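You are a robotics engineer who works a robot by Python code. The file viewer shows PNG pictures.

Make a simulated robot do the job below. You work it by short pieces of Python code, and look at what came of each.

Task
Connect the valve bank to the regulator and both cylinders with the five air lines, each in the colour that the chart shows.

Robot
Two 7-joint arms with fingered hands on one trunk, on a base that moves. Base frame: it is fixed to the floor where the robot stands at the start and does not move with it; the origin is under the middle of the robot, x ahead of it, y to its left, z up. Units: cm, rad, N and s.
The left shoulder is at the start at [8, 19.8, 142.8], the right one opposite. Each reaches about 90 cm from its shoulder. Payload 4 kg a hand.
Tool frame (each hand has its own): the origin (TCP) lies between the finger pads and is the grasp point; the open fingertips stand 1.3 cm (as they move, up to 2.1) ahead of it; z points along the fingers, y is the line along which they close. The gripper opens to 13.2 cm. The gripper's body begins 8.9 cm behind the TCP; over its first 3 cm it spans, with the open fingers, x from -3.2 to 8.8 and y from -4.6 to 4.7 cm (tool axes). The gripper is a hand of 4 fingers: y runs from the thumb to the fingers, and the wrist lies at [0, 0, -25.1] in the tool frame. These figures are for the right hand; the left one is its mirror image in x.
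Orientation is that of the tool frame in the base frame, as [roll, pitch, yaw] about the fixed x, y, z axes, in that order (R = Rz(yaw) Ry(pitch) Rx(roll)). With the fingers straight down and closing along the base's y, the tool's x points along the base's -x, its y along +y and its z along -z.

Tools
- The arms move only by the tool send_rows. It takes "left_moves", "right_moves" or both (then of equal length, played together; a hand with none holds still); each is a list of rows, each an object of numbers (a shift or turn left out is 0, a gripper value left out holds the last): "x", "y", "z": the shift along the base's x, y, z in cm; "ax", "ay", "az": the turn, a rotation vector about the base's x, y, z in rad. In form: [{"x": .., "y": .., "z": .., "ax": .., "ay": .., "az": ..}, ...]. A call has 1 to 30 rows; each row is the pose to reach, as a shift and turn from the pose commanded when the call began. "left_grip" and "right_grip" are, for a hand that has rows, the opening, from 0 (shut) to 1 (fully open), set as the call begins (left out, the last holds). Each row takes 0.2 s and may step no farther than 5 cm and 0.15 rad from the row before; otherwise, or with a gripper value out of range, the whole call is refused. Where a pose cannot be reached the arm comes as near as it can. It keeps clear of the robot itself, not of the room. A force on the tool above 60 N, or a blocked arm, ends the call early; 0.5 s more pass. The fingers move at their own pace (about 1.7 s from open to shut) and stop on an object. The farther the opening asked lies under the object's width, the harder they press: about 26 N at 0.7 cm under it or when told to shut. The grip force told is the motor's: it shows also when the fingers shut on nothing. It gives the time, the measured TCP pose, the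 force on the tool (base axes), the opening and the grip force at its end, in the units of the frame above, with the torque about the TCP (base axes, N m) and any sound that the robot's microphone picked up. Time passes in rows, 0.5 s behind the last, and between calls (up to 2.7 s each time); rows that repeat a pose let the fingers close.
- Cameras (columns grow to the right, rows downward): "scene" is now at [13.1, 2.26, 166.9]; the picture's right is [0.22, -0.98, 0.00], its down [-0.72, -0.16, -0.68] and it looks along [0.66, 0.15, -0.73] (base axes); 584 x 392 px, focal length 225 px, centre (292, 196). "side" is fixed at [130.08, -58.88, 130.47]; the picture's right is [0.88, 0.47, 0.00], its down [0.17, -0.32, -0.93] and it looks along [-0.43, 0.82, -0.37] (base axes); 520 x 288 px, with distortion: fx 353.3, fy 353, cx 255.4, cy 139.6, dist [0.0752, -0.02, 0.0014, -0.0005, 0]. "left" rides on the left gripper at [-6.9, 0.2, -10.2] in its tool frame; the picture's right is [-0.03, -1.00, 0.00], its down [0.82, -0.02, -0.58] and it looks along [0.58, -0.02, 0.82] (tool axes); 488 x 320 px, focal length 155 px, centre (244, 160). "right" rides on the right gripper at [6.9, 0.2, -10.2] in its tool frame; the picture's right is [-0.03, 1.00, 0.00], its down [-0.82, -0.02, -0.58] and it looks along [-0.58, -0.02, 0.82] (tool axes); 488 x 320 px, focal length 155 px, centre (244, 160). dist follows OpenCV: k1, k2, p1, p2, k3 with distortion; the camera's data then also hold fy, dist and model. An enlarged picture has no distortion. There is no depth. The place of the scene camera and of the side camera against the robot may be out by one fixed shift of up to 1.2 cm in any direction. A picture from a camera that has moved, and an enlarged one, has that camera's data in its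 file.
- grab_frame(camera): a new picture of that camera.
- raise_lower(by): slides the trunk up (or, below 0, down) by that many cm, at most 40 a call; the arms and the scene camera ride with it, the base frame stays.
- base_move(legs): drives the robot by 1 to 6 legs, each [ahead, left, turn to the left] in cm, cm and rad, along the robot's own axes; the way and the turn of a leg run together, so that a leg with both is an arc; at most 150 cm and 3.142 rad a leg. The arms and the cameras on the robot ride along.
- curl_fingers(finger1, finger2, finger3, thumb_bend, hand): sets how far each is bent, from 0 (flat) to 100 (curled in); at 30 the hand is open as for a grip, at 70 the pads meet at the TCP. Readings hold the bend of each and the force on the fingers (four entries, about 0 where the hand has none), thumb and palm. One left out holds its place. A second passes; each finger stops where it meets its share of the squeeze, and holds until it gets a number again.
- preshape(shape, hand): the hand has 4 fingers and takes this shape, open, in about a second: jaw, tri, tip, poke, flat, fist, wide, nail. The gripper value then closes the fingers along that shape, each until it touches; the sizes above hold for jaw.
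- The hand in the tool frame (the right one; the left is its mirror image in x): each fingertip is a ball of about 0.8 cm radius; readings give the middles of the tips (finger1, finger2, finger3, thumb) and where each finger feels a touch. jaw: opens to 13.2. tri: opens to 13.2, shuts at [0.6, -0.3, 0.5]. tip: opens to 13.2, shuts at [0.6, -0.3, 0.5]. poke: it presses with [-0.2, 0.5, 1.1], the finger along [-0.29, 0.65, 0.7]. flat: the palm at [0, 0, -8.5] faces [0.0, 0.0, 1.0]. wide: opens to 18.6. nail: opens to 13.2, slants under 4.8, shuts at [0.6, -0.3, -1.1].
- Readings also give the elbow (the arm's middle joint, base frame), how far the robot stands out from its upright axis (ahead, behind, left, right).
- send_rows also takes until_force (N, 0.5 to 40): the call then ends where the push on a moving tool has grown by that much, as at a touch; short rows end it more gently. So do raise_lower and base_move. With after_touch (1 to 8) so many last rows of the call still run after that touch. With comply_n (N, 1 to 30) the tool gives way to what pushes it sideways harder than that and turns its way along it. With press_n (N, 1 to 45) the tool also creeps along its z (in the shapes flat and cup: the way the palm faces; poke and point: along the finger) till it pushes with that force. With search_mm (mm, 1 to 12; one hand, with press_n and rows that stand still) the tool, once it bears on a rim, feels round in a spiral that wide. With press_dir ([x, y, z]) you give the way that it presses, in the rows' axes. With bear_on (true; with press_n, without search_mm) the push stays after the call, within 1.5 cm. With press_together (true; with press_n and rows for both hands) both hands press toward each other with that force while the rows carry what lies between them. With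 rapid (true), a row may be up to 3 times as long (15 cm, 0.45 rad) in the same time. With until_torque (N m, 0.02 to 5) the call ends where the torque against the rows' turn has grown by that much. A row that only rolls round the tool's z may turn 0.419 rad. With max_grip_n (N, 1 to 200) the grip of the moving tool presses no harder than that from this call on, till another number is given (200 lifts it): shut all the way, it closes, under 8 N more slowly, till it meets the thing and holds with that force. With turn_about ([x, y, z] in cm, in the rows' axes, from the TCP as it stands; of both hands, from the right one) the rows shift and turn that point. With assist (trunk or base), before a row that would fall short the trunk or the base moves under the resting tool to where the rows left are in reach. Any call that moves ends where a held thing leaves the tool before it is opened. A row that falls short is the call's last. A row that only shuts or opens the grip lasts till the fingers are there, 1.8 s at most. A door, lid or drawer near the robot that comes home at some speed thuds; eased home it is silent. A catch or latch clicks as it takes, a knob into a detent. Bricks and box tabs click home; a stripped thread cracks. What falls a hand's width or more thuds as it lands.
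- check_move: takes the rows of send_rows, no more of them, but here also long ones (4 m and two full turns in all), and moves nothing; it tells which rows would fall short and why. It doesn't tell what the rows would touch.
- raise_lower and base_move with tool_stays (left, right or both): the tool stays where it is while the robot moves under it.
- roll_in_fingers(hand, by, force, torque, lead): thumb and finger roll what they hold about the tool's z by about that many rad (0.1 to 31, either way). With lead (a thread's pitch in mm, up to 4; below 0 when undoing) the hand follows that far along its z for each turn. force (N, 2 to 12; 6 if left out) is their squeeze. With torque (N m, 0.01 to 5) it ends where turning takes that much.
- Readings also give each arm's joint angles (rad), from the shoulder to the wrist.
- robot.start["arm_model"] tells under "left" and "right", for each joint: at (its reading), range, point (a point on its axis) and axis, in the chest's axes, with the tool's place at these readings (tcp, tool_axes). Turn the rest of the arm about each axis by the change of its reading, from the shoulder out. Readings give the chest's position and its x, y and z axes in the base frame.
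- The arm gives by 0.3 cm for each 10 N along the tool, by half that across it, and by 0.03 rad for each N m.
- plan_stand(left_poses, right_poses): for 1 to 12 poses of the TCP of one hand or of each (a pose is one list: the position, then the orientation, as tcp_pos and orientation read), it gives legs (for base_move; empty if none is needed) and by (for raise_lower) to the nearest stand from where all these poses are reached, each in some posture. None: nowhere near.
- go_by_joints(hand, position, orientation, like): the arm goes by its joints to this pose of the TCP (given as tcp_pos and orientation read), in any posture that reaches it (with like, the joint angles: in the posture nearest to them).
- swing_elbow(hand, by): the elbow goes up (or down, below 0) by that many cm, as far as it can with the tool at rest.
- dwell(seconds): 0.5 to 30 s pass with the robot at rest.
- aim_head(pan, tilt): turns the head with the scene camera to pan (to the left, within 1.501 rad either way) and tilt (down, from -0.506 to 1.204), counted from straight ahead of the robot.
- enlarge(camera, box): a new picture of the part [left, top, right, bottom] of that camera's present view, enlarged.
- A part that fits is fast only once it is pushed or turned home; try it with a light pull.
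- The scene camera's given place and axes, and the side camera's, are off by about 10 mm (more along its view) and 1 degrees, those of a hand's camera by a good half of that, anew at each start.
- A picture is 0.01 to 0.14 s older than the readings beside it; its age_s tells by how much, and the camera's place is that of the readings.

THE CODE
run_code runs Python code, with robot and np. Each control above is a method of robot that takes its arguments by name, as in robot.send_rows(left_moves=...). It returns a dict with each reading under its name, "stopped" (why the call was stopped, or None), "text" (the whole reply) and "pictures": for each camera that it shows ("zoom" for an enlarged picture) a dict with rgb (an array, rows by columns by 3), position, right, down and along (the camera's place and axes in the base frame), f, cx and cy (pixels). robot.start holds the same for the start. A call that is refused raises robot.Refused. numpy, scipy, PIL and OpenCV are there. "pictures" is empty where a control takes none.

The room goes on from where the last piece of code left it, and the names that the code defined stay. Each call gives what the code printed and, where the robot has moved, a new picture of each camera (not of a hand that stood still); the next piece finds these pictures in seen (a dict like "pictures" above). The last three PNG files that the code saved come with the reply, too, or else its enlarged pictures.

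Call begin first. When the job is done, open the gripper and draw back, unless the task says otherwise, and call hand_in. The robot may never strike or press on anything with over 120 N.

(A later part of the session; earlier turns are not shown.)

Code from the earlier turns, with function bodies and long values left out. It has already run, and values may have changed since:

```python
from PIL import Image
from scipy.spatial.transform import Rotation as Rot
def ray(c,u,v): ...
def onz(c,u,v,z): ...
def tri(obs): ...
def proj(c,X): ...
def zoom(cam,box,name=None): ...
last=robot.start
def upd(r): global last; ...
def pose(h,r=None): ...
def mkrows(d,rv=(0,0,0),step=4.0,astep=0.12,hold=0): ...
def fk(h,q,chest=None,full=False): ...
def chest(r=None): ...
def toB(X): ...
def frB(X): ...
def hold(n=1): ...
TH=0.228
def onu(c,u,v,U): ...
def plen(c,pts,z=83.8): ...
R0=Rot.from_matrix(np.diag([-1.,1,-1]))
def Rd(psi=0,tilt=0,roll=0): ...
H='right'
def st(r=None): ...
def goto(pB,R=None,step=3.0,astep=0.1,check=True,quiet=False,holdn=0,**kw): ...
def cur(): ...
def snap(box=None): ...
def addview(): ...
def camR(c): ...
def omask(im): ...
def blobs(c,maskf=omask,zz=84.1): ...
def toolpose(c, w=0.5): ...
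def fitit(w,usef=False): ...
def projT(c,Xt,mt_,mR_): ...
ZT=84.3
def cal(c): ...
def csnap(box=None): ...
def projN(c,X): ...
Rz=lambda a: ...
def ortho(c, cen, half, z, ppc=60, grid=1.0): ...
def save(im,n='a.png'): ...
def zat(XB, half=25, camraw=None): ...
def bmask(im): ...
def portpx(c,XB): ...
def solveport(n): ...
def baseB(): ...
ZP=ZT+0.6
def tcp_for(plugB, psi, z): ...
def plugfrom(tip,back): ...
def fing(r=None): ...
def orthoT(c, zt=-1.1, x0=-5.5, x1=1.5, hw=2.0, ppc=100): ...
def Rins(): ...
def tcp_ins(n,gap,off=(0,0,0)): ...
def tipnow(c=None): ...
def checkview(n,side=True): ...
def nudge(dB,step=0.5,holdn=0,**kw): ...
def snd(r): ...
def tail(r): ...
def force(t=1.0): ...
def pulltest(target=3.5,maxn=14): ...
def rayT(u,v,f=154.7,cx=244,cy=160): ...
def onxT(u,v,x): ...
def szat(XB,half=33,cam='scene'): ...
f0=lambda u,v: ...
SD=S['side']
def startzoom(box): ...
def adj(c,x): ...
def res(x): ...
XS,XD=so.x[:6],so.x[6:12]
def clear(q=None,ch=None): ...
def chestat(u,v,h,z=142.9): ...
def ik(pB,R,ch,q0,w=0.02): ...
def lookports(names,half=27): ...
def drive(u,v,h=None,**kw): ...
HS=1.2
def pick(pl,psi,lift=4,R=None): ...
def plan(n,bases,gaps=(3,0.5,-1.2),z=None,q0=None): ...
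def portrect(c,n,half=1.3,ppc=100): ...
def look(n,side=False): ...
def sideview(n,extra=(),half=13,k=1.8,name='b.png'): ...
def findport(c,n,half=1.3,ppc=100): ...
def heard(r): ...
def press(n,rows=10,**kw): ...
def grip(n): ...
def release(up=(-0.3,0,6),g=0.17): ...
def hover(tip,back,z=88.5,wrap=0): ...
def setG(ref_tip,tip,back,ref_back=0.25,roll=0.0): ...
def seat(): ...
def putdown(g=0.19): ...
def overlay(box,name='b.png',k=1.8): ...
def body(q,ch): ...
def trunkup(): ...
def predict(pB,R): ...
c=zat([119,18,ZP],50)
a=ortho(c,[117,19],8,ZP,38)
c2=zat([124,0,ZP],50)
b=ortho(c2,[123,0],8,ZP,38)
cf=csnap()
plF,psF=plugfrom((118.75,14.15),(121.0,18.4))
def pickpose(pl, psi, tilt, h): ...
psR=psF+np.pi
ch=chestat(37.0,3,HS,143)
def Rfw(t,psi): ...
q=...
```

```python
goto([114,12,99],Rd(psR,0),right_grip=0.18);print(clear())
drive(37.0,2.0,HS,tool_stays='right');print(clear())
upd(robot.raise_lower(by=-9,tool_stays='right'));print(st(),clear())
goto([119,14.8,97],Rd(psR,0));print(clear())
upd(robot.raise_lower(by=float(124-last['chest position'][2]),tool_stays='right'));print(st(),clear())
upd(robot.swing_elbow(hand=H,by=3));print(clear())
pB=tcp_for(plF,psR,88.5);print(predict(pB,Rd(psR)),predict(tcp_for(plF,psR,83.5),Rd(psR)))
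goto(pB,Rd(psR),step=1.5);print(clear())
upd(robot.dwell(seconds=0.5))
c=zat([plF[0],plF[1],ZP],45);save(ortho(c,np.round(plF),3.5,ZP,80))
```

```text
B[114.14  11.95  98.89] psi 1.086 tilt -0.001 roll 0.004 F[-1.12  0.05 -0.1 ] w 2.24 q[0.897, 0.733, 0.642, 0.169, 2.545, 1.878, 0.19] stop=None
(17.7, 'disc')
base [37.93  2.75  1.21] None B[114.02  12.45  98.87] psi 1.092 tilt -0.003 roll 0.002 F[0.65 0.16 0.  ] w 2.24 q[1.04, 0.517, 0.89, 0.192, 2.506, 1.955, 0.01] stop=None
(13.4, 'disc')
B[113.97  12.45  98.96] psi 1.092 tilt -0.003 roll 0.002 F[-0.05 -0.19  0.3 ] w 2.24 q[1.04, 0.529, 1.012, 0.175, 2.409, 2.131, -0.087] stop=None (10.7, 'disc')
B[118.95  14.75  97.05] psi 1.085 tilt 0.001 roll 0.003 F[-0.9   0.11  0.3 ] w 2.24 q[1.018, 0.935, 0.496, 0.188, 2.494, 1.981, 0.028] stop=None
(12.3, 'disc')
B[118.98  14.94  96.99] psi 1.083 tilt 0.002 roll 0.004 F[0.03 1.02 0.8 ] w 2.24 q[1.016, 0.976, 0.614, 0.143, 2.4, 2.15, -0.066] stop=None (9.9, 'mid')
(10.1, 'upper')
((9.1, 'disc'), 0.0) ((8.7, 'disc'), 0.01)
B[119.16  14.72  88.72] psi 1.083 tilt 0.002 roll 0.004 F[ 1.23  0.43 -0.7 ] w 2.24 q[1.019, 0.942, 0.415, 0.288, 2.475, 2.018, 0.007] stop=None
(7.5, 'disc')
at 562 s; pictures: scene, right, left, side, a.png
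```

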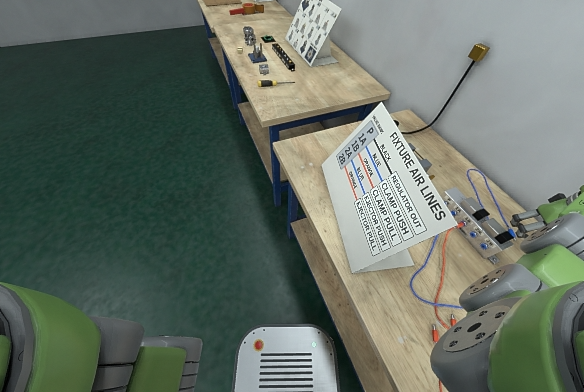

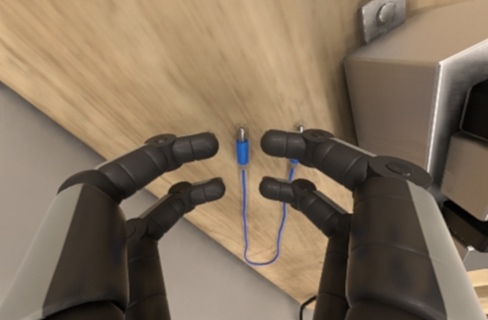

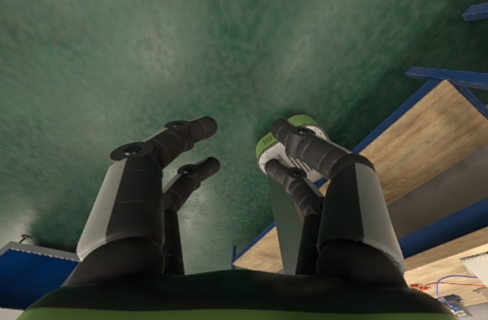

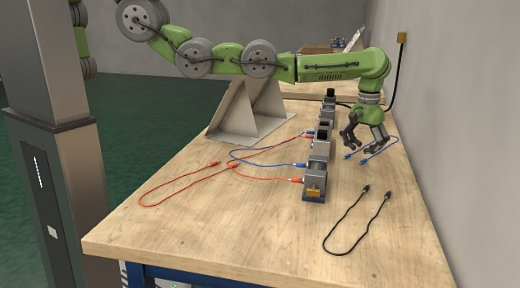

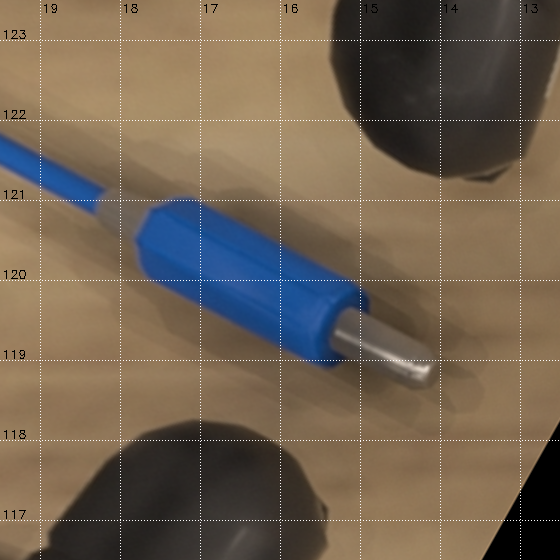

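```python
pl,ps=plugfrom((118.82,14.13),(121.0,18.25));print(pl,ps+np.pi)
psR=ps+np.pi
cg0,cg1=pick(pl,psR,lift=5);print(clear())
```

```text
[120.03  16.41] 1.0841201598918158
B[119.33  14.72  83.79] psi 1.085 tilt -0.000 roll -0.004 F[-0.42 -0.93  1.8 ] w 2.27 q[1.018, 1.004, 0.213, 0.314, 2.555, 1.848, 0.093] stop=stopped in row 10 (right hand): the force on the tool changed by as much as was asked; the commanded pose now lies on the row's line, as far along as the tool got
tips[[1.86, 0.38, -1.08], [-1.81, 1.2, -1.03], [-1.82, -1.24, -1.06], [1.8, -0.62, -1.07]] ff[0.0, 5.0, 4.8, 0.1, 0.0, 0.1] gf 4.9 w 0.24 [None, [-1.81, 0.76, -1.0], [-1.73, -0.7, -1.1], None]
B[119.28  14.65  84.2 ] psi 1.085 tilt -0.000 roll -0.004 F[ 0.37 -0.19  0.3 ] w 0.25 q[1.018, 1.0, 0.225, 0.316, 2.548, 1.864, 0.084] stop=stopped in row 3 (right hand): the held thing left the tool; the commanded pose is now the measured one
tips[[1.86, 0.38, -1.08], [-1.81, 1.1, -1.22], [-1.74, -1.2, -1.07], [1.85, -0.7, -1.04]] ff[0.1, 8.2, 8.2, 0.0, 0.0, 0.0] gf 9.6 w 0.17 [None, [-1.82, 0.56, -1.1], [-1.83, -0.63, -1.26], None]
(7.2, 'disc')
at 571 s; pictures: scene, right, side, a.png
```

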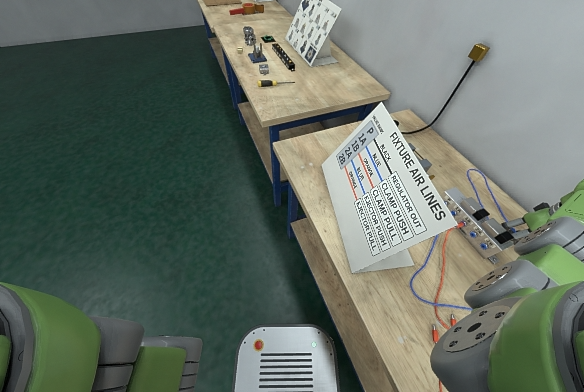

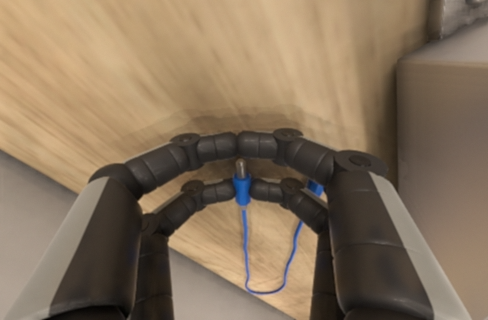

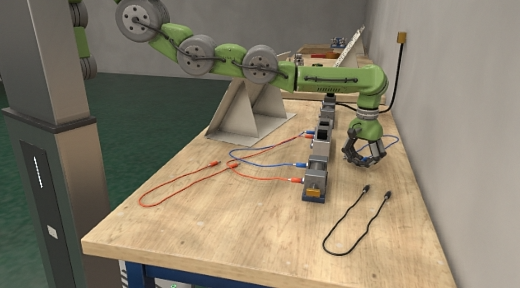

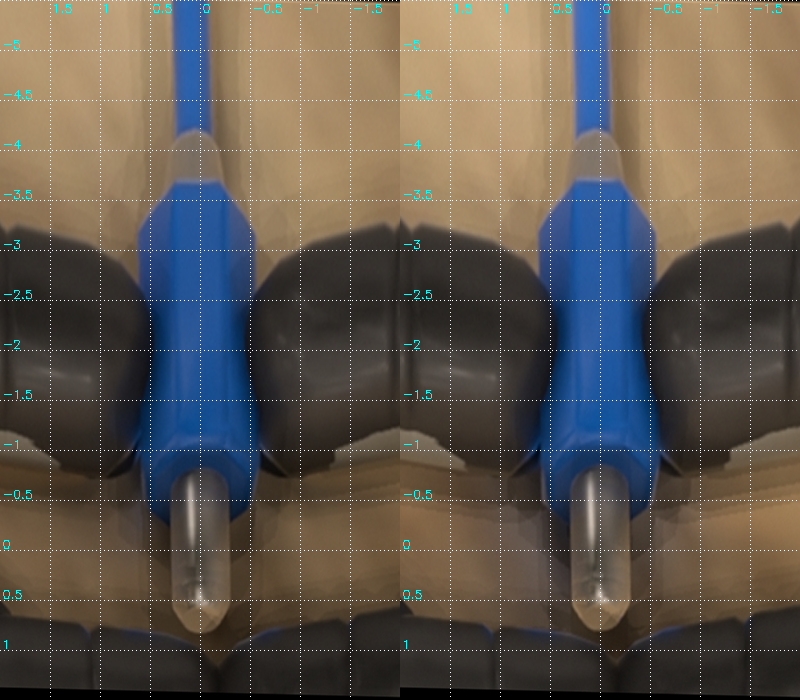

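```python
nudge([0,0,4],step=0.8);grip(13)
goto([119,15,98],Rd(psR),step=2);print(clear())
upd(robot.raise_lower(by=10));print(st(),clear())
goto([118,17,112],Rfw(0.25,psR),step=2);print(clear())
t=last['trunk travel left (down, up)'][1]
upd(robot.raise_lower(by=float(t-0.2)));print(st(),clear(),fing())
```

```text
B[119.24  14.66  88.22] psi 1.085 tilt 0.002 roll -0.006 F[-0.15  0.24 -0.8 ] w 0.17 q[1.018, 0.948, 0.377, 0.312, 2.48, 1.998, 0.017] stop=None
tips[[1.86, 0.38, -1.08], [-1.81, 1.1, -1.22], [-1.8, -1.09, -1.23], [1.85, -0.7, -1.04]] ff[0.1, 11.0, 11.1, 0.1, 0.0, 0.0] gf 12.9 w 0.12
B[119.25  14.93  97.87] psi 1.085 tilt -0.000 roll -0.004 F[ 0.3  -0.48 -0.1 ] w 0.12 q[1.014, 0.997, 0.562, 0.255, 2.316, 2.274, -0.141] stop=None
(9.2, 'disc')
B[119.22  14.99 107.73] psi 1.085 tilt -0.000 roll -0.004 F[-0.03  0.31 -0.3 ] w 0.12 q[1.012, 1.0, 0.559, 0.253, 2.318, 2.274, -0.141] stop=None (14.3, 'upper')
B[117.93  16.97 112.12] psi 1.098 tilt 0.112 roll -0.221 F[ 0.65  0.57 -0.3 ] w 0.12 q[0.951, 0.604, 0.991, 0.476, 2.229, 2.311, -0.129] stop=None
(10.7, 'disc')
B[117.91  16.95 119.68] psi 1.097 tilt 0.112 roll -0.218 F[ 0.3   0.85 -0.1 ] w 0.12 q[0.953, 0.604, 0.993, 0.469, 2.232, 2.307, -0.126] stop=None (17.5, 'disc') tips[[1.86, 0.38, -1.08], [-1.81, 1.1, -1.22], [-1.8, -1.09, -1.23], [1.85, -0.7, -1.04]] ff[0.0, 11.2, 11.1, 0.0, 0.0, 0.1] gf 13.7 w 0.12
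at 579 s; pictures: scene, right, left, side
```

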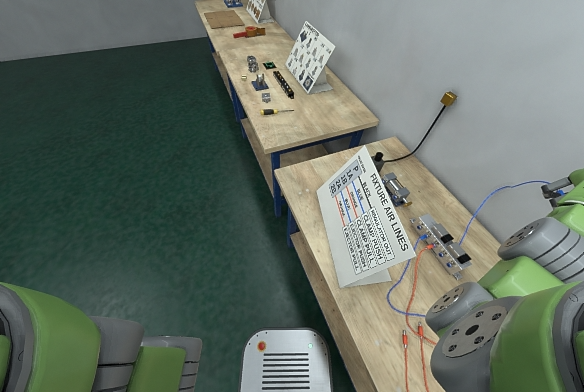

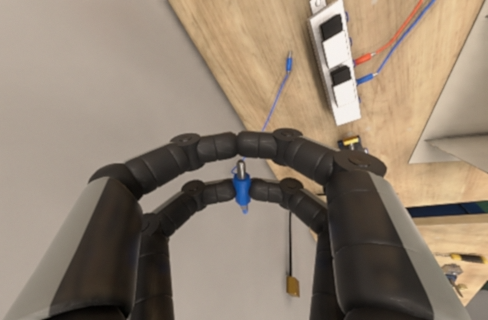

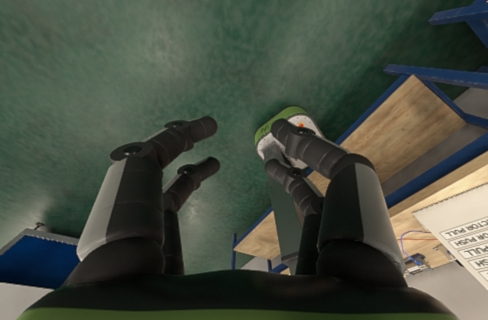

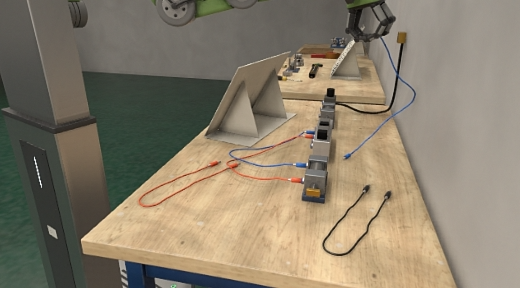

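```python
goto([119,19,132],Rfw(0.8,psR),step=1.5,astep=0.06);print(clear())
goto([119,19,146],Rfw(1.25,psR),step=1.2,astep=0.05)
goto([118,19,158],Rfw(1.55,psR),step=1.0,astep=0.04)
upd(robot.dwell(seconds=3));print(fing())
```

```text
B[118.98  18.94 132.09] psi 1.221 tilt 0.344 roll -0.736 F[0.43 0.52 0.1 ] w 0.12 q[0.853, 0.323, 1.175, 0.93, 2.215, 2.033, 0.038] stop=None
(13.3, 'disc')
B[118.82  19.   145.85] psi 1.409 tilt 0.457 roll -1.211 F[-0.11 -0.9  -0.9 ] w 0.12 q[0.796, 0.305, 1.178, 1.171, 2.218, 1.731, 0.143] stop=None
B[118.15  19.28 158.05] psi 1.564 tilt 0.486 roll -1.552 F[ 0.34 -0.29  0.3 ] w 0.12 q[0.771, 0.445, 1.14, 1.204, 2.244, 1.506, 0.202] stop=None
tips[[1.86, 0.38, -1.08], [-1.81, 1.1, -1.22], [-1.8, -1.09, -1.23], [1.85, -0.7, -1.04]] ff[0.0, 11.6, 11.2, 0.0, 0.0, 0.0] gf 12.6 w 0.12
at 592 s; pictures: scene, right, side
```

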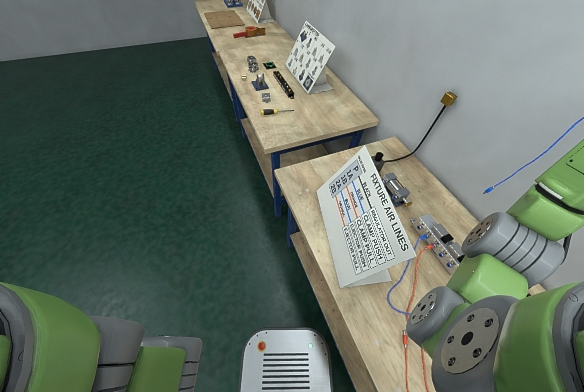

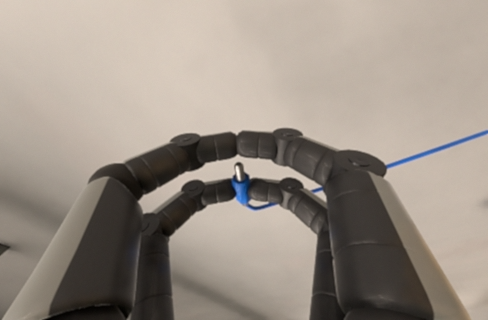

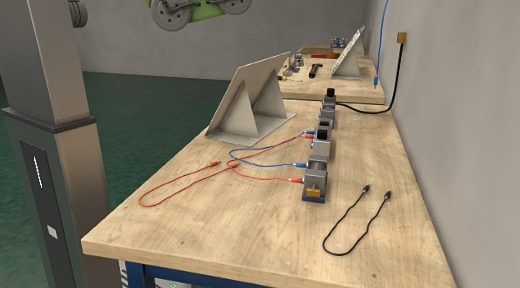

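```python
drive(36.5,-38,HS)
def Rfw2(t,psi,yaw): return Rot.from_euler('z',TH+yaw)*Rot.from_euler('y',-t)*Rot.from_euler('z',psi)*R0
ch=chestat(36.5,-62,HS,143);q=last[H+'_joint angles']
for pB,t,yw in [([110,-26,155],1.45,0.4),([98,-26,148],1.25,0.7),([96,-26,135],0.9,0.7),([92,-26,120],0.5,0.7),([88,-20,105],0.15,0.7),([86,-15,90],0,0.7)]:
    q,e=ik(pB,Rfw2(t,psR,yw),ch,q);print(pB,round(e,2),np.round(q,2))
upd(robot.dwell(seconds=2))
```

```text
base [ 35.24 -38.84   1.2 ] None B[116.25 -22.84 158.3 ] psi 1.558 tilt 0.492 roll -1.559 F[ 1.29 -0.2  -0.4 ] w 0.12 q[0.771, 0.443, 1.138, 1.208, 2.244, 1.501, 0.209] stop=None
[110, -26, 155] 0.0 [0.46 0.45 1.11 1.17 2.34 1.56 0.16]
[98, -26, 148] 0.0 [ 0.44  0.18  1.2   1.54  2.39  2.06 -0.2 ]
[96, -26, 135] 0.0 [ 0.41  0.07  1.14  1.55  2.18  2.36 -0.36]
[92, -26, 120] 0.0 [ 0.35 -0.01  1.03  1.45  2.    2.6  -0.47]
[88, -20, 105] 0.0 [ 0.23  0.2   0.76  1.06  2.2   2.39 -0.16]
[86, -15, 90] 0.01 [0.17 0.59 0.32 0.55 2.59 1.77 0.27]
at 601 s; pictures: scene, right, left, side
```

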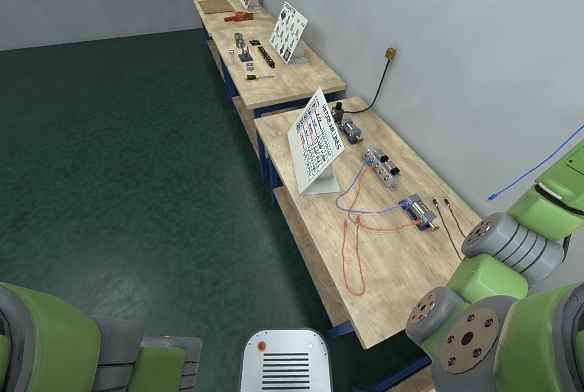

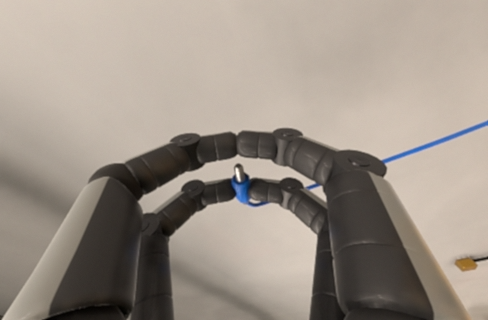

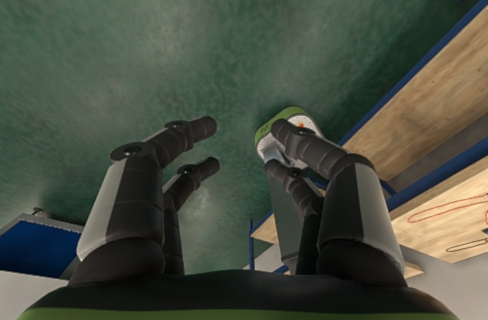

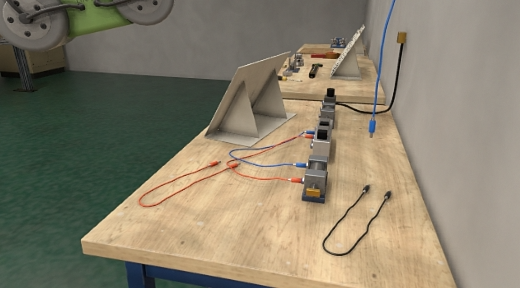

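```python
print(toB(tri([(adj(seen['scene'],XS),489,199),(adj(SD,XD),371,138)])[0]))
drive(36.5,-45,HS)
goto([112,-24,157],Rfw2(1.5,psR,0.3),step=1.0,astep=0.04)
drive(36.5,-62,HS,tool_stays='right')
goto([103,-28,149],Rfw2(1.3,psR,0.6),step=0.8,astep=0.03)
upd(robot.dwell(seconds=3))
```

```text
[118.93 -13.09 103.6 ]
base [ 36.35 -45.1    1.2 ] None B[117.59 -30.12 158.15] psi 1.556 tilt 0.499 roll -1.558 F[-0.36  1.11 -0.2 ] w 0.12 q[0.775, 0.442, 1.138, 1.21, 2.246, 1.503, 0.209] stop=None
B[111.86 -23.1  157.  ] psi 1.835 tilt 0.479 roll -1.486 F[-0.7   1.39 -0.7 ] w 0.12 q[0.766, 0.328, 1.248, 1.314, 2.501, 1.676, 0.007] stop=None
base [ 36.47 -62.03   1.2 ] None B[111.93 -22.94 157.06] psi 1.833 tilt 0.479 roll -1.486 F[-0.12 -0.07 -0.2 ] w 0.12 q[0.398, 0.611, 1.016, 1.051, 2.185, 1.471, 0.284] stop=None
B[102.87 -28.02 148.93] psi 2.029 tilt 0.465 roll -1.264 F[ 0.27 -0.17  0.2 ] w 0.12 q[0.529, 0.154, 1.304, 1.391, 2.471, 1.883, -0.096] stop=None
at 620 s; pictures: scene, right, left, side
```

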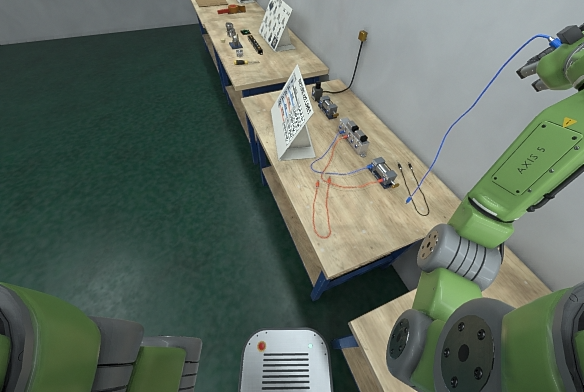

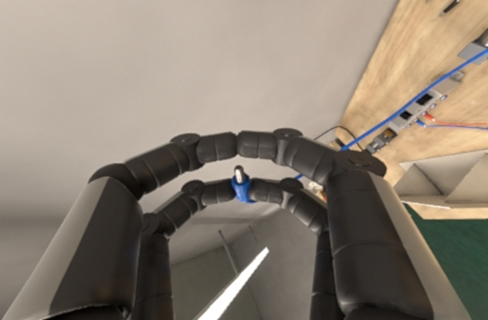

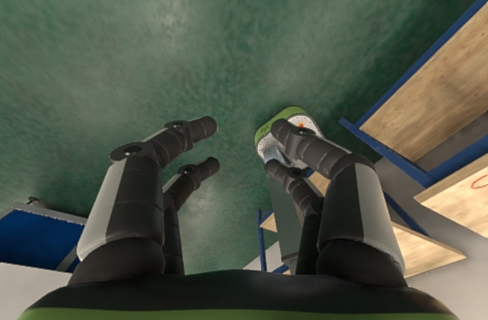

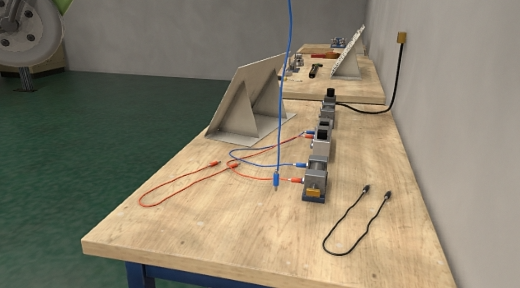

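```python
sc=adj(seen['scene'],XS)
print('our foot',toB(onz(sc,311,300,0)),'next foot',toB(onz(sc,336,345,0)),'next corner',toB(onz(sc,348,322,ZT)),'our corner',toB(onz(sc,329,279,ZT)))
print('plug',tri([(sc,407,203),(adj(SD,XD),276,191)])[1],toB(tri([(sc,407,203),(adj(SD,XD),276,191)])[0]))
goto([102,-30,141],Rfw2(1.1,psR,0.6),step=0.8,astep=0.03)
goto([96,-30,130],Rfw2(0.8,psR,0.65),step=1.0,astep=0.04)
```

```text
our foot [ 68.08 -29.04   0.  ] next foot [ 71.76 -57.96   0.  ] next corner [ 62.41 -50.63  84.3 ] our corner [ 62.88 -36.59  84.3 ]
plug [0.1 0.1] [101.09 -24.14  94.29]
B[102.07 -30.05 141.14] psi 1.938 tilt 0.430 roll -1.055 F[-0.07  0.12 -0.6 ] w 0.12 q[0.565, -0.002, 1.339, 1.426, 2.431, 2.035, -0.18] stop=None
B[ 95.96 -29.86 129.9 ] psi 1.872 tilt 0.346 roll -0.740 F[ 0.19 -0.05  0.3 ] w 0.12 q[0.487, -0.246, 1.415, 1.438, 2.279, 2.271, -0.3] stop=None
at 629 s; pictures: scene, right, side
```

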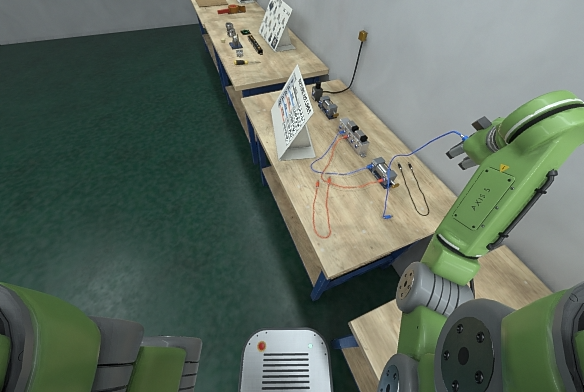

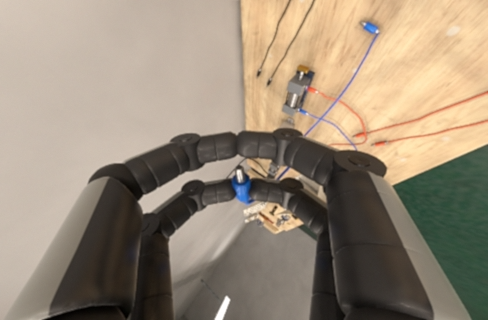

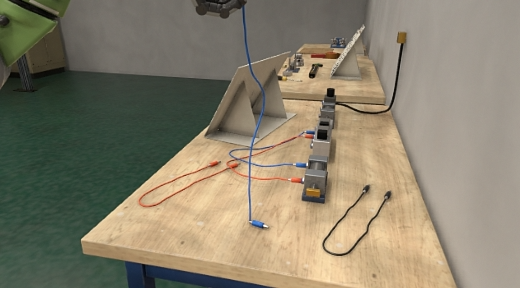

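```python
goto([90,-28,116],Rfw2(0.42,psR,0.6),step=1.2,astep=0.04)
goto([85,-26,102],Rfw2(0.1,psR,0.55),step=1.2,astep=0.04)
goto([84,-25,89],Rd(1.5),step=1.2,astep=0.04)
upd(robot.dwell(seconds=1));print(fing())
c1=csnap([204,150,284,220]);save(np.hstack([orthoT(cg0,-1.0),orthoT(c1,-1.0)]))
```

```text
B[ 89.89 -27.95 115.97] psi 1.716 tilt 0.185 roll -0.369 F[0.19 0.37 0.  ] w 0.12 q[0.33, -0.321, 1.379, 1.223, 2.114, 2.405, -0.211] stop=None
B[ 85.25 -26.1  102.04] psi 1.636 tilt 0.051 roll -0.098 F[-0.25  0.67  0.2 ] w 0.12 q[0.262, -0.175, 1.082, 1.052, 2.217, 2.361, -0.023] stop=None
B[ 83.78 -25.1   88.97] psi 1.497 tilt -0.004 roll 0.004 F[-0.4  0.5 -0.5] w 0.12 q[0.248, 0.026, 0.67, 0.948, 2.47, 2.023, 0.351] stop=None
tips[[1.86, 0.38, -1.08], [-1.81, 1.1, -1.22], [-1.8, -1.09, -1.23], [1.85, -0.7, -1.04]] ff[0.0, 11.1, 11.1, 0.1, 0.0, 0.0] gf 13.1 w 0.12
at 640 s; pictures: scene, right, side, a.png
```

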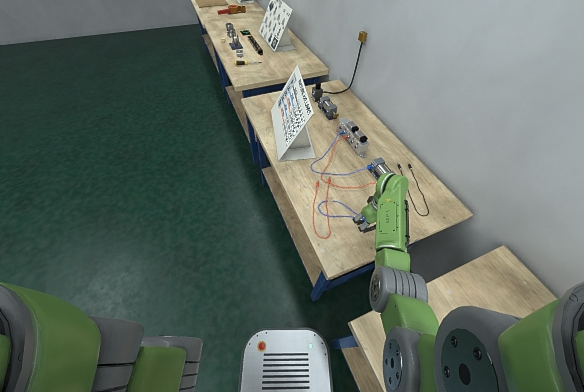

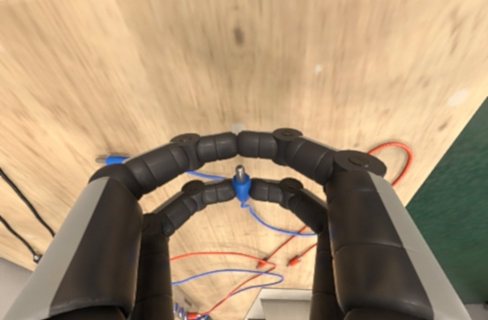

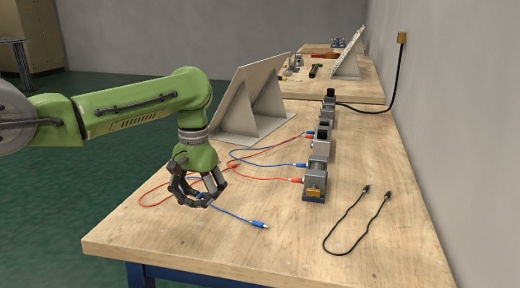

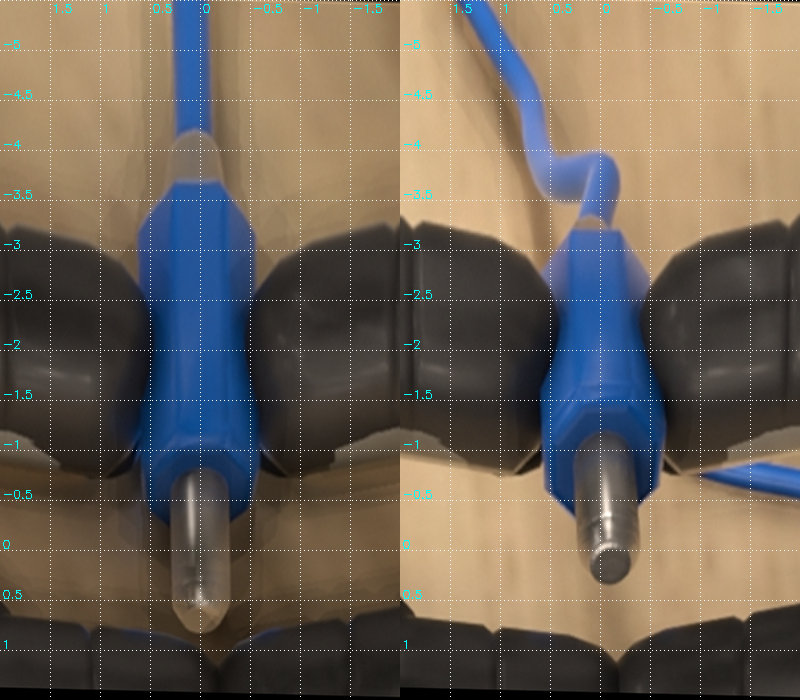

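```python
c=putdown();save(np.array(Image.open('a.png')),'b.png')
goto([90,-25,91],Rd(0.6))
drive(36.5,-50,HS,tool_stays='right')
tipN=toB(onz(adj(SD,XD),269,228,ZP))[:2];backN=toB(onz(adj(SD,XD),249,221,ZP))[:2];print(tipN,backN)
c=hover(tipN,backN)
```

```text
B[ 83.74 -25.16  83.79] psi 1.496 tilt -0.001 roll 0.002 F[-0.67 -0.25  0.  ] w 0.12 q[0.246, 0.103, 0.52, 0.883, 2.571, 1.822, 0.454] stop=stopped in row 8 (right hand): the force on the tool changed by as much as was asked; the commanded pose now lies on the row's line, as far along as the tool got
tips[[1.77, 2.03, -1.0], [-1.85, 2.13, -1.11], [-1.75, -2.12, -1.16], [1.85, -1.96, -0.97]] ff[0.0, 0.0, 0.0, 0.0, 0.0, 0.0] gf 0.0 w 2.38
B[ 83.71 -25.11  88.32] psi 1.499 tilt 0.001 roll 0.007 F[0.76 1.06 0.7 ] w 2.38 q[0.251, 0.035, 0.646, 0.951, 2.487, 2.0, 0.36] stop=None
B[ 89.95 -24.94  91.03] psi 0.599 tilt -0.004 roll -0.003 F[-0.32  0.38  1.1 ] w 2.38 q[0.347, 0.229, 0.532, 0.909, 2.449, 2.059, 1.129] stop=None
base [ 36.89 -49.29   1.19] None B[ 90.14 -24.73  91.11] psi 0.600 tilt -0.005 roll -0.001 F[ 0.29 -0.07  0.5 ] w 2.38 q[0.543, -0.145, 0.723, 1.176, 2.37, 2.192, 0.852] stop=None
[ 99.62 -23.93] [ 94.81 -22.55]
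[ 96.98 -23.17] -0.2787068936543495
B[ 95.26 -22.77  88.58] psi -0.285 tilt 0.001 roll 0.001 F[ 0.39 -0.09  0.4 ] w 2.38 q[0.576, 0.143, 0.459, 1.061, 2.457, 2.04, 1.789] stop=None
at 656 s; pictures: scene, right, left, side, b.png, a.png
```

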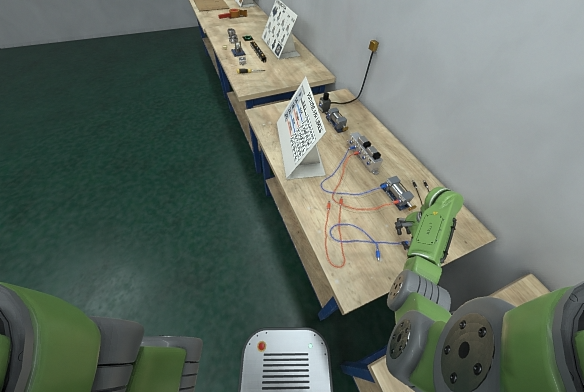

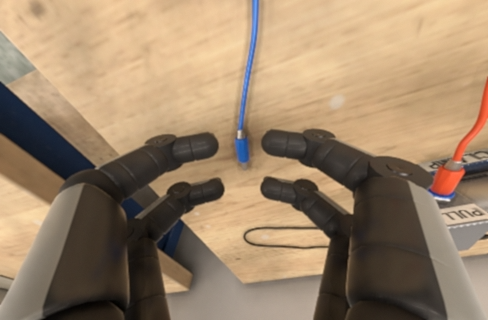

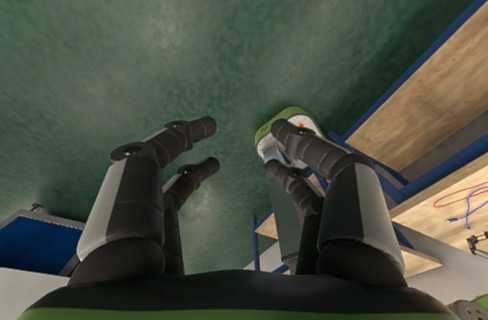

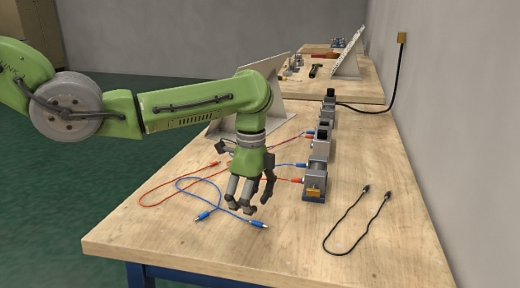

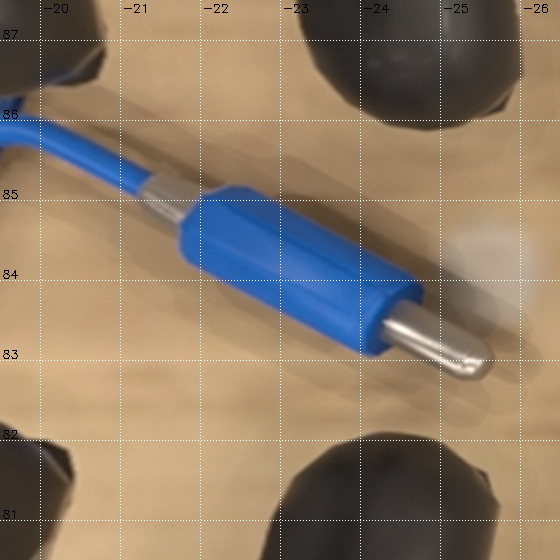

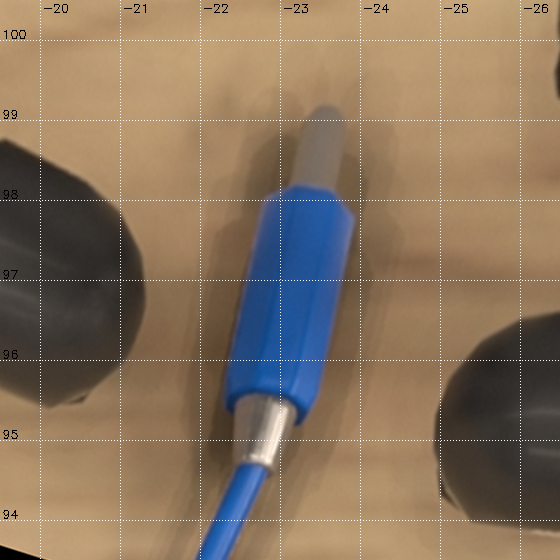

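```python
plF,psF=plugfrom((82.9,-25.63),(85.15,-21.35));psR=psF+np.pi;print(plF,psF,psR)
goto([88,-24,90],Rd(0.5))
drive(36.5,-60,HS,tool_stays='right')
goto(tcp_for(plF,psR,88.5),Rd(psR))
cg0,cg1=pick(plF,psR,lift=2)
p=cur()
if p[2]<85.3: nudge([0,0,85.8-p[2]],step=0.8)
goto([81,-29,86],Rd(psR+0.3),step=1)
goto([83,-30.5,86],Rd(2.0),step=1)
print(fing())
c=putdown()
```

```text
[ 84.14 -23.27] -2.054792653095123 1.0868000004946703
B[ 88.06 -23.98  89.73] psi 0.508 tilt 0.002 roll -0.001 F[ 0.53  0.08 -0.4 ] w 2.38 q[0.497, -0.162, 0.661, 1.241, 2.391, 2.159, 1.009] stop=None
base [ 36.48 -59.84   1.21] None B[ 88.16 -23.95  89.69] psi 0.503 tilt -0.002 roll -0.001 F[ 0.71 -0.47 -0.3 ] w 2.38 q[0.337, 0.175, 0.499, 0.998, 2.447, 2.059, 1.237] stop=None
B[ 83.16 -24.81  88.74] psi 1.090 tilt -0.002 roll -0.005 F[0.29 0.34 0.  ] w 2.38 q[0.262, 0.002, 0.595, 1.082, 2.438, 2.068, 0.719] stop=None
B[ 83.39 -24.91  83.66] psi 1.088 tilt -0.000 roll 0.001 F[-0.36 -0.22 -0.1 ] w 2.55 q[0.269, 0.073, 0.457, 1.011, 2.55, 1.868, 0.822] stop=stopped in row 9 (right hand): the force on the tool changed by as much as was asked; the commanded pose now lies on the row's line, as far along as the tool got
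tips[[1.82, 0.47, -1.15], [-1.8, 1.2, -1.26], [-1.78, -1.2, -1.22], [1.79, -0.8, -1.18]] ff[0.0, 4.3, 4.0, 0.1, 0.0, 0.0] gf 4.4 w 0.37 [None, [-1.85, 0.66, -0.98], [-1.93, -0.63, -1.22], None]
B[ 83.48 -24.74  84.23] psi 1.088 tilt -0.000 roll 0.001 F[-0.27  0.17 -0.4 ] w 0.34 q[0.269, 0.072, 0.466, 1.016, 2.541, 1.883, 0.813] stop=stopped in row 3 (right hand): the held thing left the tool; the commanded pose is now the measured one
tips[[1.82, 0.47, -1.15], [-1.8, 1.2, -1.26], [-1.72, -1.11, -1.19], [1.8, -0.7, -1.16]] ff[0.0, 7.3, 7.5, 0.1, 0.1, 0.0] gf 10.1 w 0.23 [None, [-1.78, 0.58, -1.19], [-1.92, -0.58, -1.18], None]
B[ 83.4  -24.81  85.56] psi 1.088 tilt 0.002 roll 0.001 F[-0.05  0.22 -1.3 ] w 0.23 q[0.269, 0.047, 0.504, 1.044, 2.512, 1.943, 0.785] stop=None
B[ 80.88 -29.07  86.13] psi 1.387 tilt 0.002 roll -0.006 F[ 0.29  0.34 -0.2 ] w 0.23 q[0.281, -0.168, 0.618, 1.192, 2.473, 2.009, 0.436] stop=None
B[ 83.24 -30.32  86.09] psi 1.998 tilt -0.004 roll 0.006 F[ 0.08 -0.53 -0.9 ] w 0.23 q[0.349, -0.168, 0.667, 1.121, 2.485, 1.99, -0.232] stop=None
tips[[1.82, 0.47, -1.15], [-1.8, 1.2, -1.26], [-1.72, -1.11, -1.19], [1.8, -0.7, -1.16]] ff[0.0, 7.3, 7.5, 0.0, 0.0, 0.0] gf 10.2 w 0.23
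B[ 83.38 -30.64  83.68] psi 1.996 tilt -0.004 roll 0.006 F[0.18 0.78 1.2 ] w 0.23 q[0.354, -0.133, 0.6, 1.087, 2.532, 1.897, -0.187] stop=stopped in row 7 (right hand): the force on the tool changed by as much as was asked; the commanded pose now lies on the row's line, as far along as the tool got
tips[[1.79, 2.11, -1.07], [-1.8, 2.14, -1.17], [-1.78, -2.0, -1.08], [1.86, -2.06, -1.1]] ff[0.3, 0.8, 0.4, 0.0, 0.8, 0.1] gf 0.1 w 2.56
B[ 83.31 -30.3   88.15] psi 1.996 tilt -0.004 roll 0.004 F[ 0.52 -0.43  0.2 ] w 2.55 q[0.347, -0.194, 0.719, 1.15, 2.44, 2.072, -0.272] stop=None
at 683 s; pictures: scene, right, left, side, a.png
```

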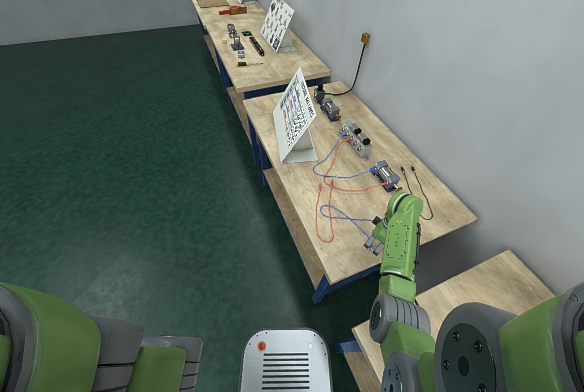

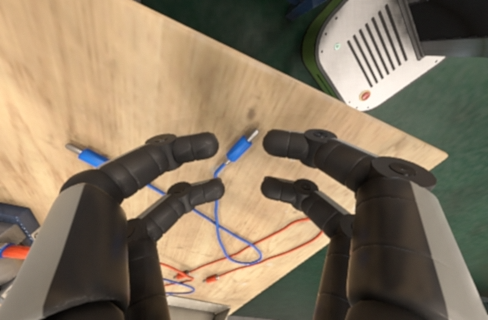

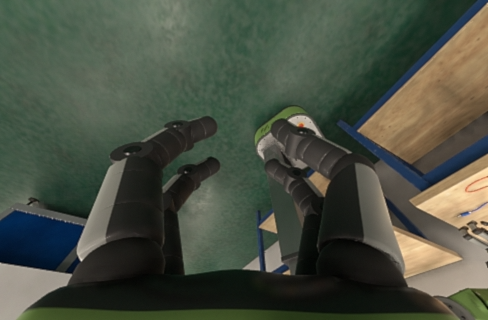

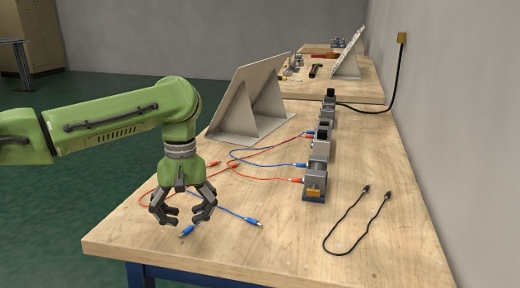

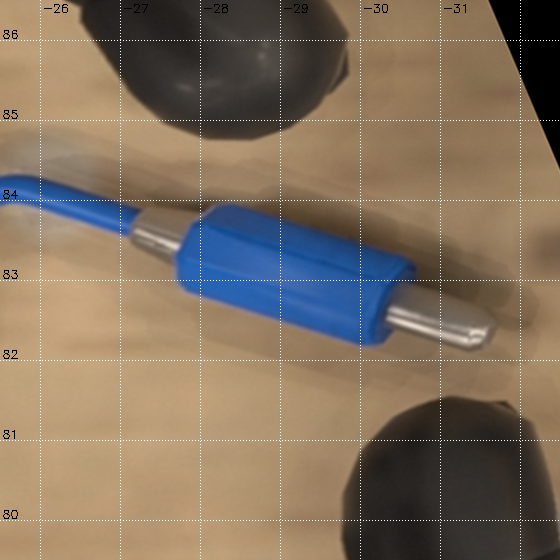

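```python
goto([84,-27.5,91],Rd(0.3))
drive(23,-58,HS,tool_stays='right')
drive(22,-31,HS,tool_stays='right')
goto([84,-27.5,91],Rd(-1.0))
c=hover((82.4,-31.67),(83.65,-27.18))
```

```text
B[ 83.96 -27.44  91.28] psi 0.301 tilt 0.004 roll -0.005 F[ 0.61 -0.04  0.2 ] w 2.55 q[0.316, -0.037, 0.565, 1.258, 2.339, 2.236, 1.356] stop=None
base [ 22.77 -58.29   1.2 ] None B[ 84.32 -27.84  91.23] psi 0.293 tilt 0.004 roll -0.004 F[-0.79 -0.33  0.5 ] w 2.55 q[0.543, 0.328, 0.401, 0.942, 2.445, 2.056, 1.23] stop=None
base [ 22.39 -31.04   1.19] None B[ 84.33 -28.57  91.18] psi 0.286 tilt 0.004 roll -0.003 F[-0.46 -0.2  -0.4 ] w 2.55 q[1.126, -0.099, 0.644, 1.232, 2.354, 2.213, 0.564] stop=None
B[ 83.96 -27.45  90.91] psi -1.007 tilt 0.001 roll -0.001 F[-0.34 -0.13 -0.3 ] w 2.55 q[1.1, -0.03, 0.48, 1.353, 2.321, 2.267, 1.847] stop=None
[ 83.09 -29.18] -1.8423174276731578
B[ 83.66 -27.53  88.58] psi -1.837 tilt 0.002 roll -0.004 F[-0.29 -0.34 -0.4 ] w 2.55 q[1.101, 0.023, 0.339, 1.396, 2.368, 2.194, 2.723] stop=None
at 702 s; pictures: scene, right, left, side, a.png
```

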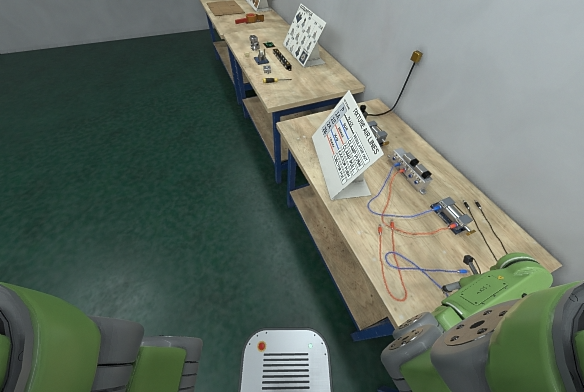

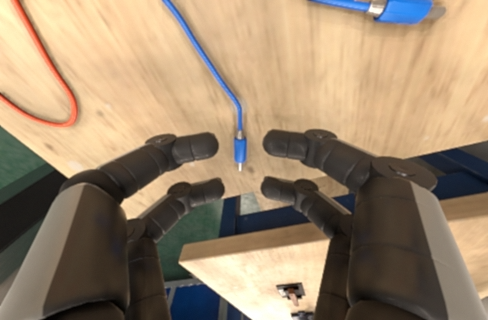

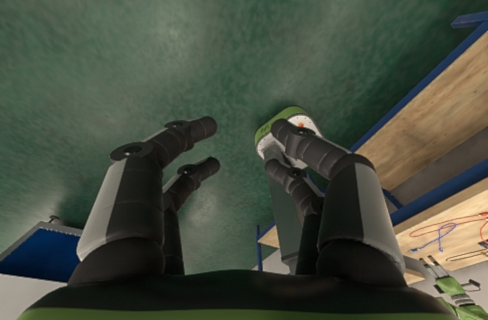

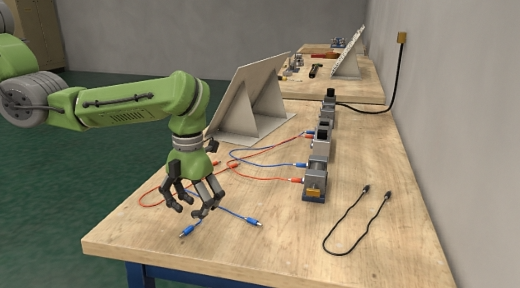

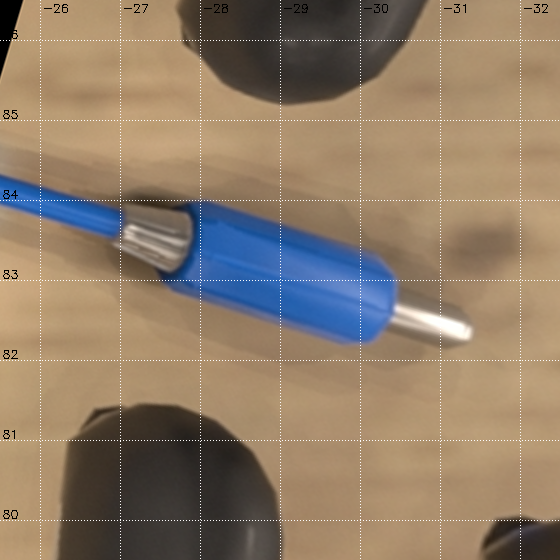

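```python
def pick2(tip,back,wrap=0,lift=5):
    pl,psi=plugfrom(tip,back);pl=pl-0.08*np.array([np.cos(psi),np.sin(psi)]);psi+=wrap*2*np.pi;print(pl,psi)
    c0,c1=pick(pl,psi,lift=lift)
    p=cur()
    if p[2]<83.7+lift-1: nudge([0,0,83.7+lift-p[2]],step=0.8);print(fing())
    return c0,c1
cg0,cg1=pick2((82.38,-31.45),(83.68,-26.97))
goto([88,-22,92],Rd(-1.2),step=2)
goto([91,-12,94],Rd(-0.6),step=2)
drive(36.3,-30,HS,tool_stays='right')
goto([93,4,94],Rd(-0.2),step=2);print(clear())
drive(36.5,-17,HS,tool_stays='right')
goto([96,18,93],Rd(0,0,0.26),step=2);print(clear())
upd(robot.dwell(seconds=0.5));print(fing(),last.get('right_touch'))
c1=csnap([204,150,284,220]);save(np.hstack([orthoT(cg0,-1.0),orthoT(c1,-1.0)]))
```

```text
[ 83.12 -28.89] -1.8532184595016865
B[ 83.83 -27.14  83.83] psi -1.855 tilt -0.002 roll 0.004 F[0.22 0.05 1.4 ] w 2.56 q[1.091, 0.077, 0.223, 1.314, 2.498, 1.969, 2.88] stop=stopped in row 9 (right hand): the force on the tool changed by as much as was asked; the commanded pose now lies on the row's line, as far along as the tool got
tips[[1.77, 0.6, -1.15], [-1.82, 1.16, -1.2], [-1.81, -1.14, -1.16], [1.77, -0.93, -1.06]] ff[1.8, 3.4, 3.8, 0.0, 0.4, 0.1] gf 5.0 w 0.43 [[1.8, 0.6, -0.24], [-1.86, 0.59, -1.11], [-1.69, -0.63, -1.06], [1.84, -0.88, -0.26]]
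B[ 83.83 -27.1   88.64] psi -1.855 tilt -0.002 roll 0.004 F[-0.18  0.55 -0.2 ] w 0.42 q[1.091, 0.024, 0.335, 1.401, 2.37, 2.192, 2.752] stop=None
tips[[1.77, 0.6, -1.15], [-1.75, 1.14, -1.14], [-1.78, -1.18, -1.16], [1.8, -0.78, -1.12]] ff[0.1, 7.3, 7.8, 0.0, 0.0, 0.0] gf 10.2 w 0.28 [None, [-1.87, 0.57, -1.09], [-1.85, -0.68, -1.07], None]
B[ 88.13 -21.87  92.05] psi -1.196 tilt 0.002 roll -0.002 F[ 0.29 -0.07 -0.3 ] w 0.25 q[0.988, 0.169, 0.394, 1.227, 2.334, 2.251, 2.157] stop=None
B[ 90.79 -12.22  93.95] psi -0.600 tilt -0.004 roll -0.005 F[-0.25  0.26 -0.6 ] w 0.23 q[0.81, 0.384, 0.354, 1.011, 2.379, 2.18, 1.784] stop=None
base [ 36.19 -30.48   1.2 ] None B[ 91.   -12.31  93.96] psi -0.598 tilt 0.001 roll -0.000 F[ 0.9  -0.11 -0.7 ] w 0.23 q[0.712, -0.157, 0.592, 1.468, 2.199, 2.443, 1.714] stop=None
B[92.82  4.25 93.86] psi -0.199 tilt -0.001 roll -0.004 F[ 0.2  -0.46 -0.3 ] w 0.23 q[0.431, 0.307, 0.384, 1.091, 2.344, 2.232, 1.745] stop=None
(12.7, 'f1')
base [ 36.71 -16.94   1.2 ] None B[92.69  4.42 93.72] psi -0.204 tilt -0.000 roll -0.004 F[-0.09 -0.39 -0.2 ] w 0.22 q[0.663, -0.058, 0.574, 1.358, 2.236, 2.393, 1.405] stop=None
B[96.25 18.15 93.12] psi 0.004 tilt 0.001 roll 0.263 F[0.63 0.06 0.1 ] w 0.22 q[0.567, 0.267, 0.328, 1.176, 2.705, 1.97, 1.58] stop=None
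(7.2, 'cam')
tips[[1.72, 0.48, -1.06], [-1.75, 1.14, -1.14], [-1.82, -1.08, -1.15], [1.8, -0.78, -1.12]] ff[0.0, 7.0, 7.7, 0.0, 0.0, 0.0] gf 9.8 w 0.22 [None, [-1.99, 0.56, -0.81], [-1.67, -0.57, -0.83], None]
at 728 s; pictures: scene, right, left, side, a.png
```

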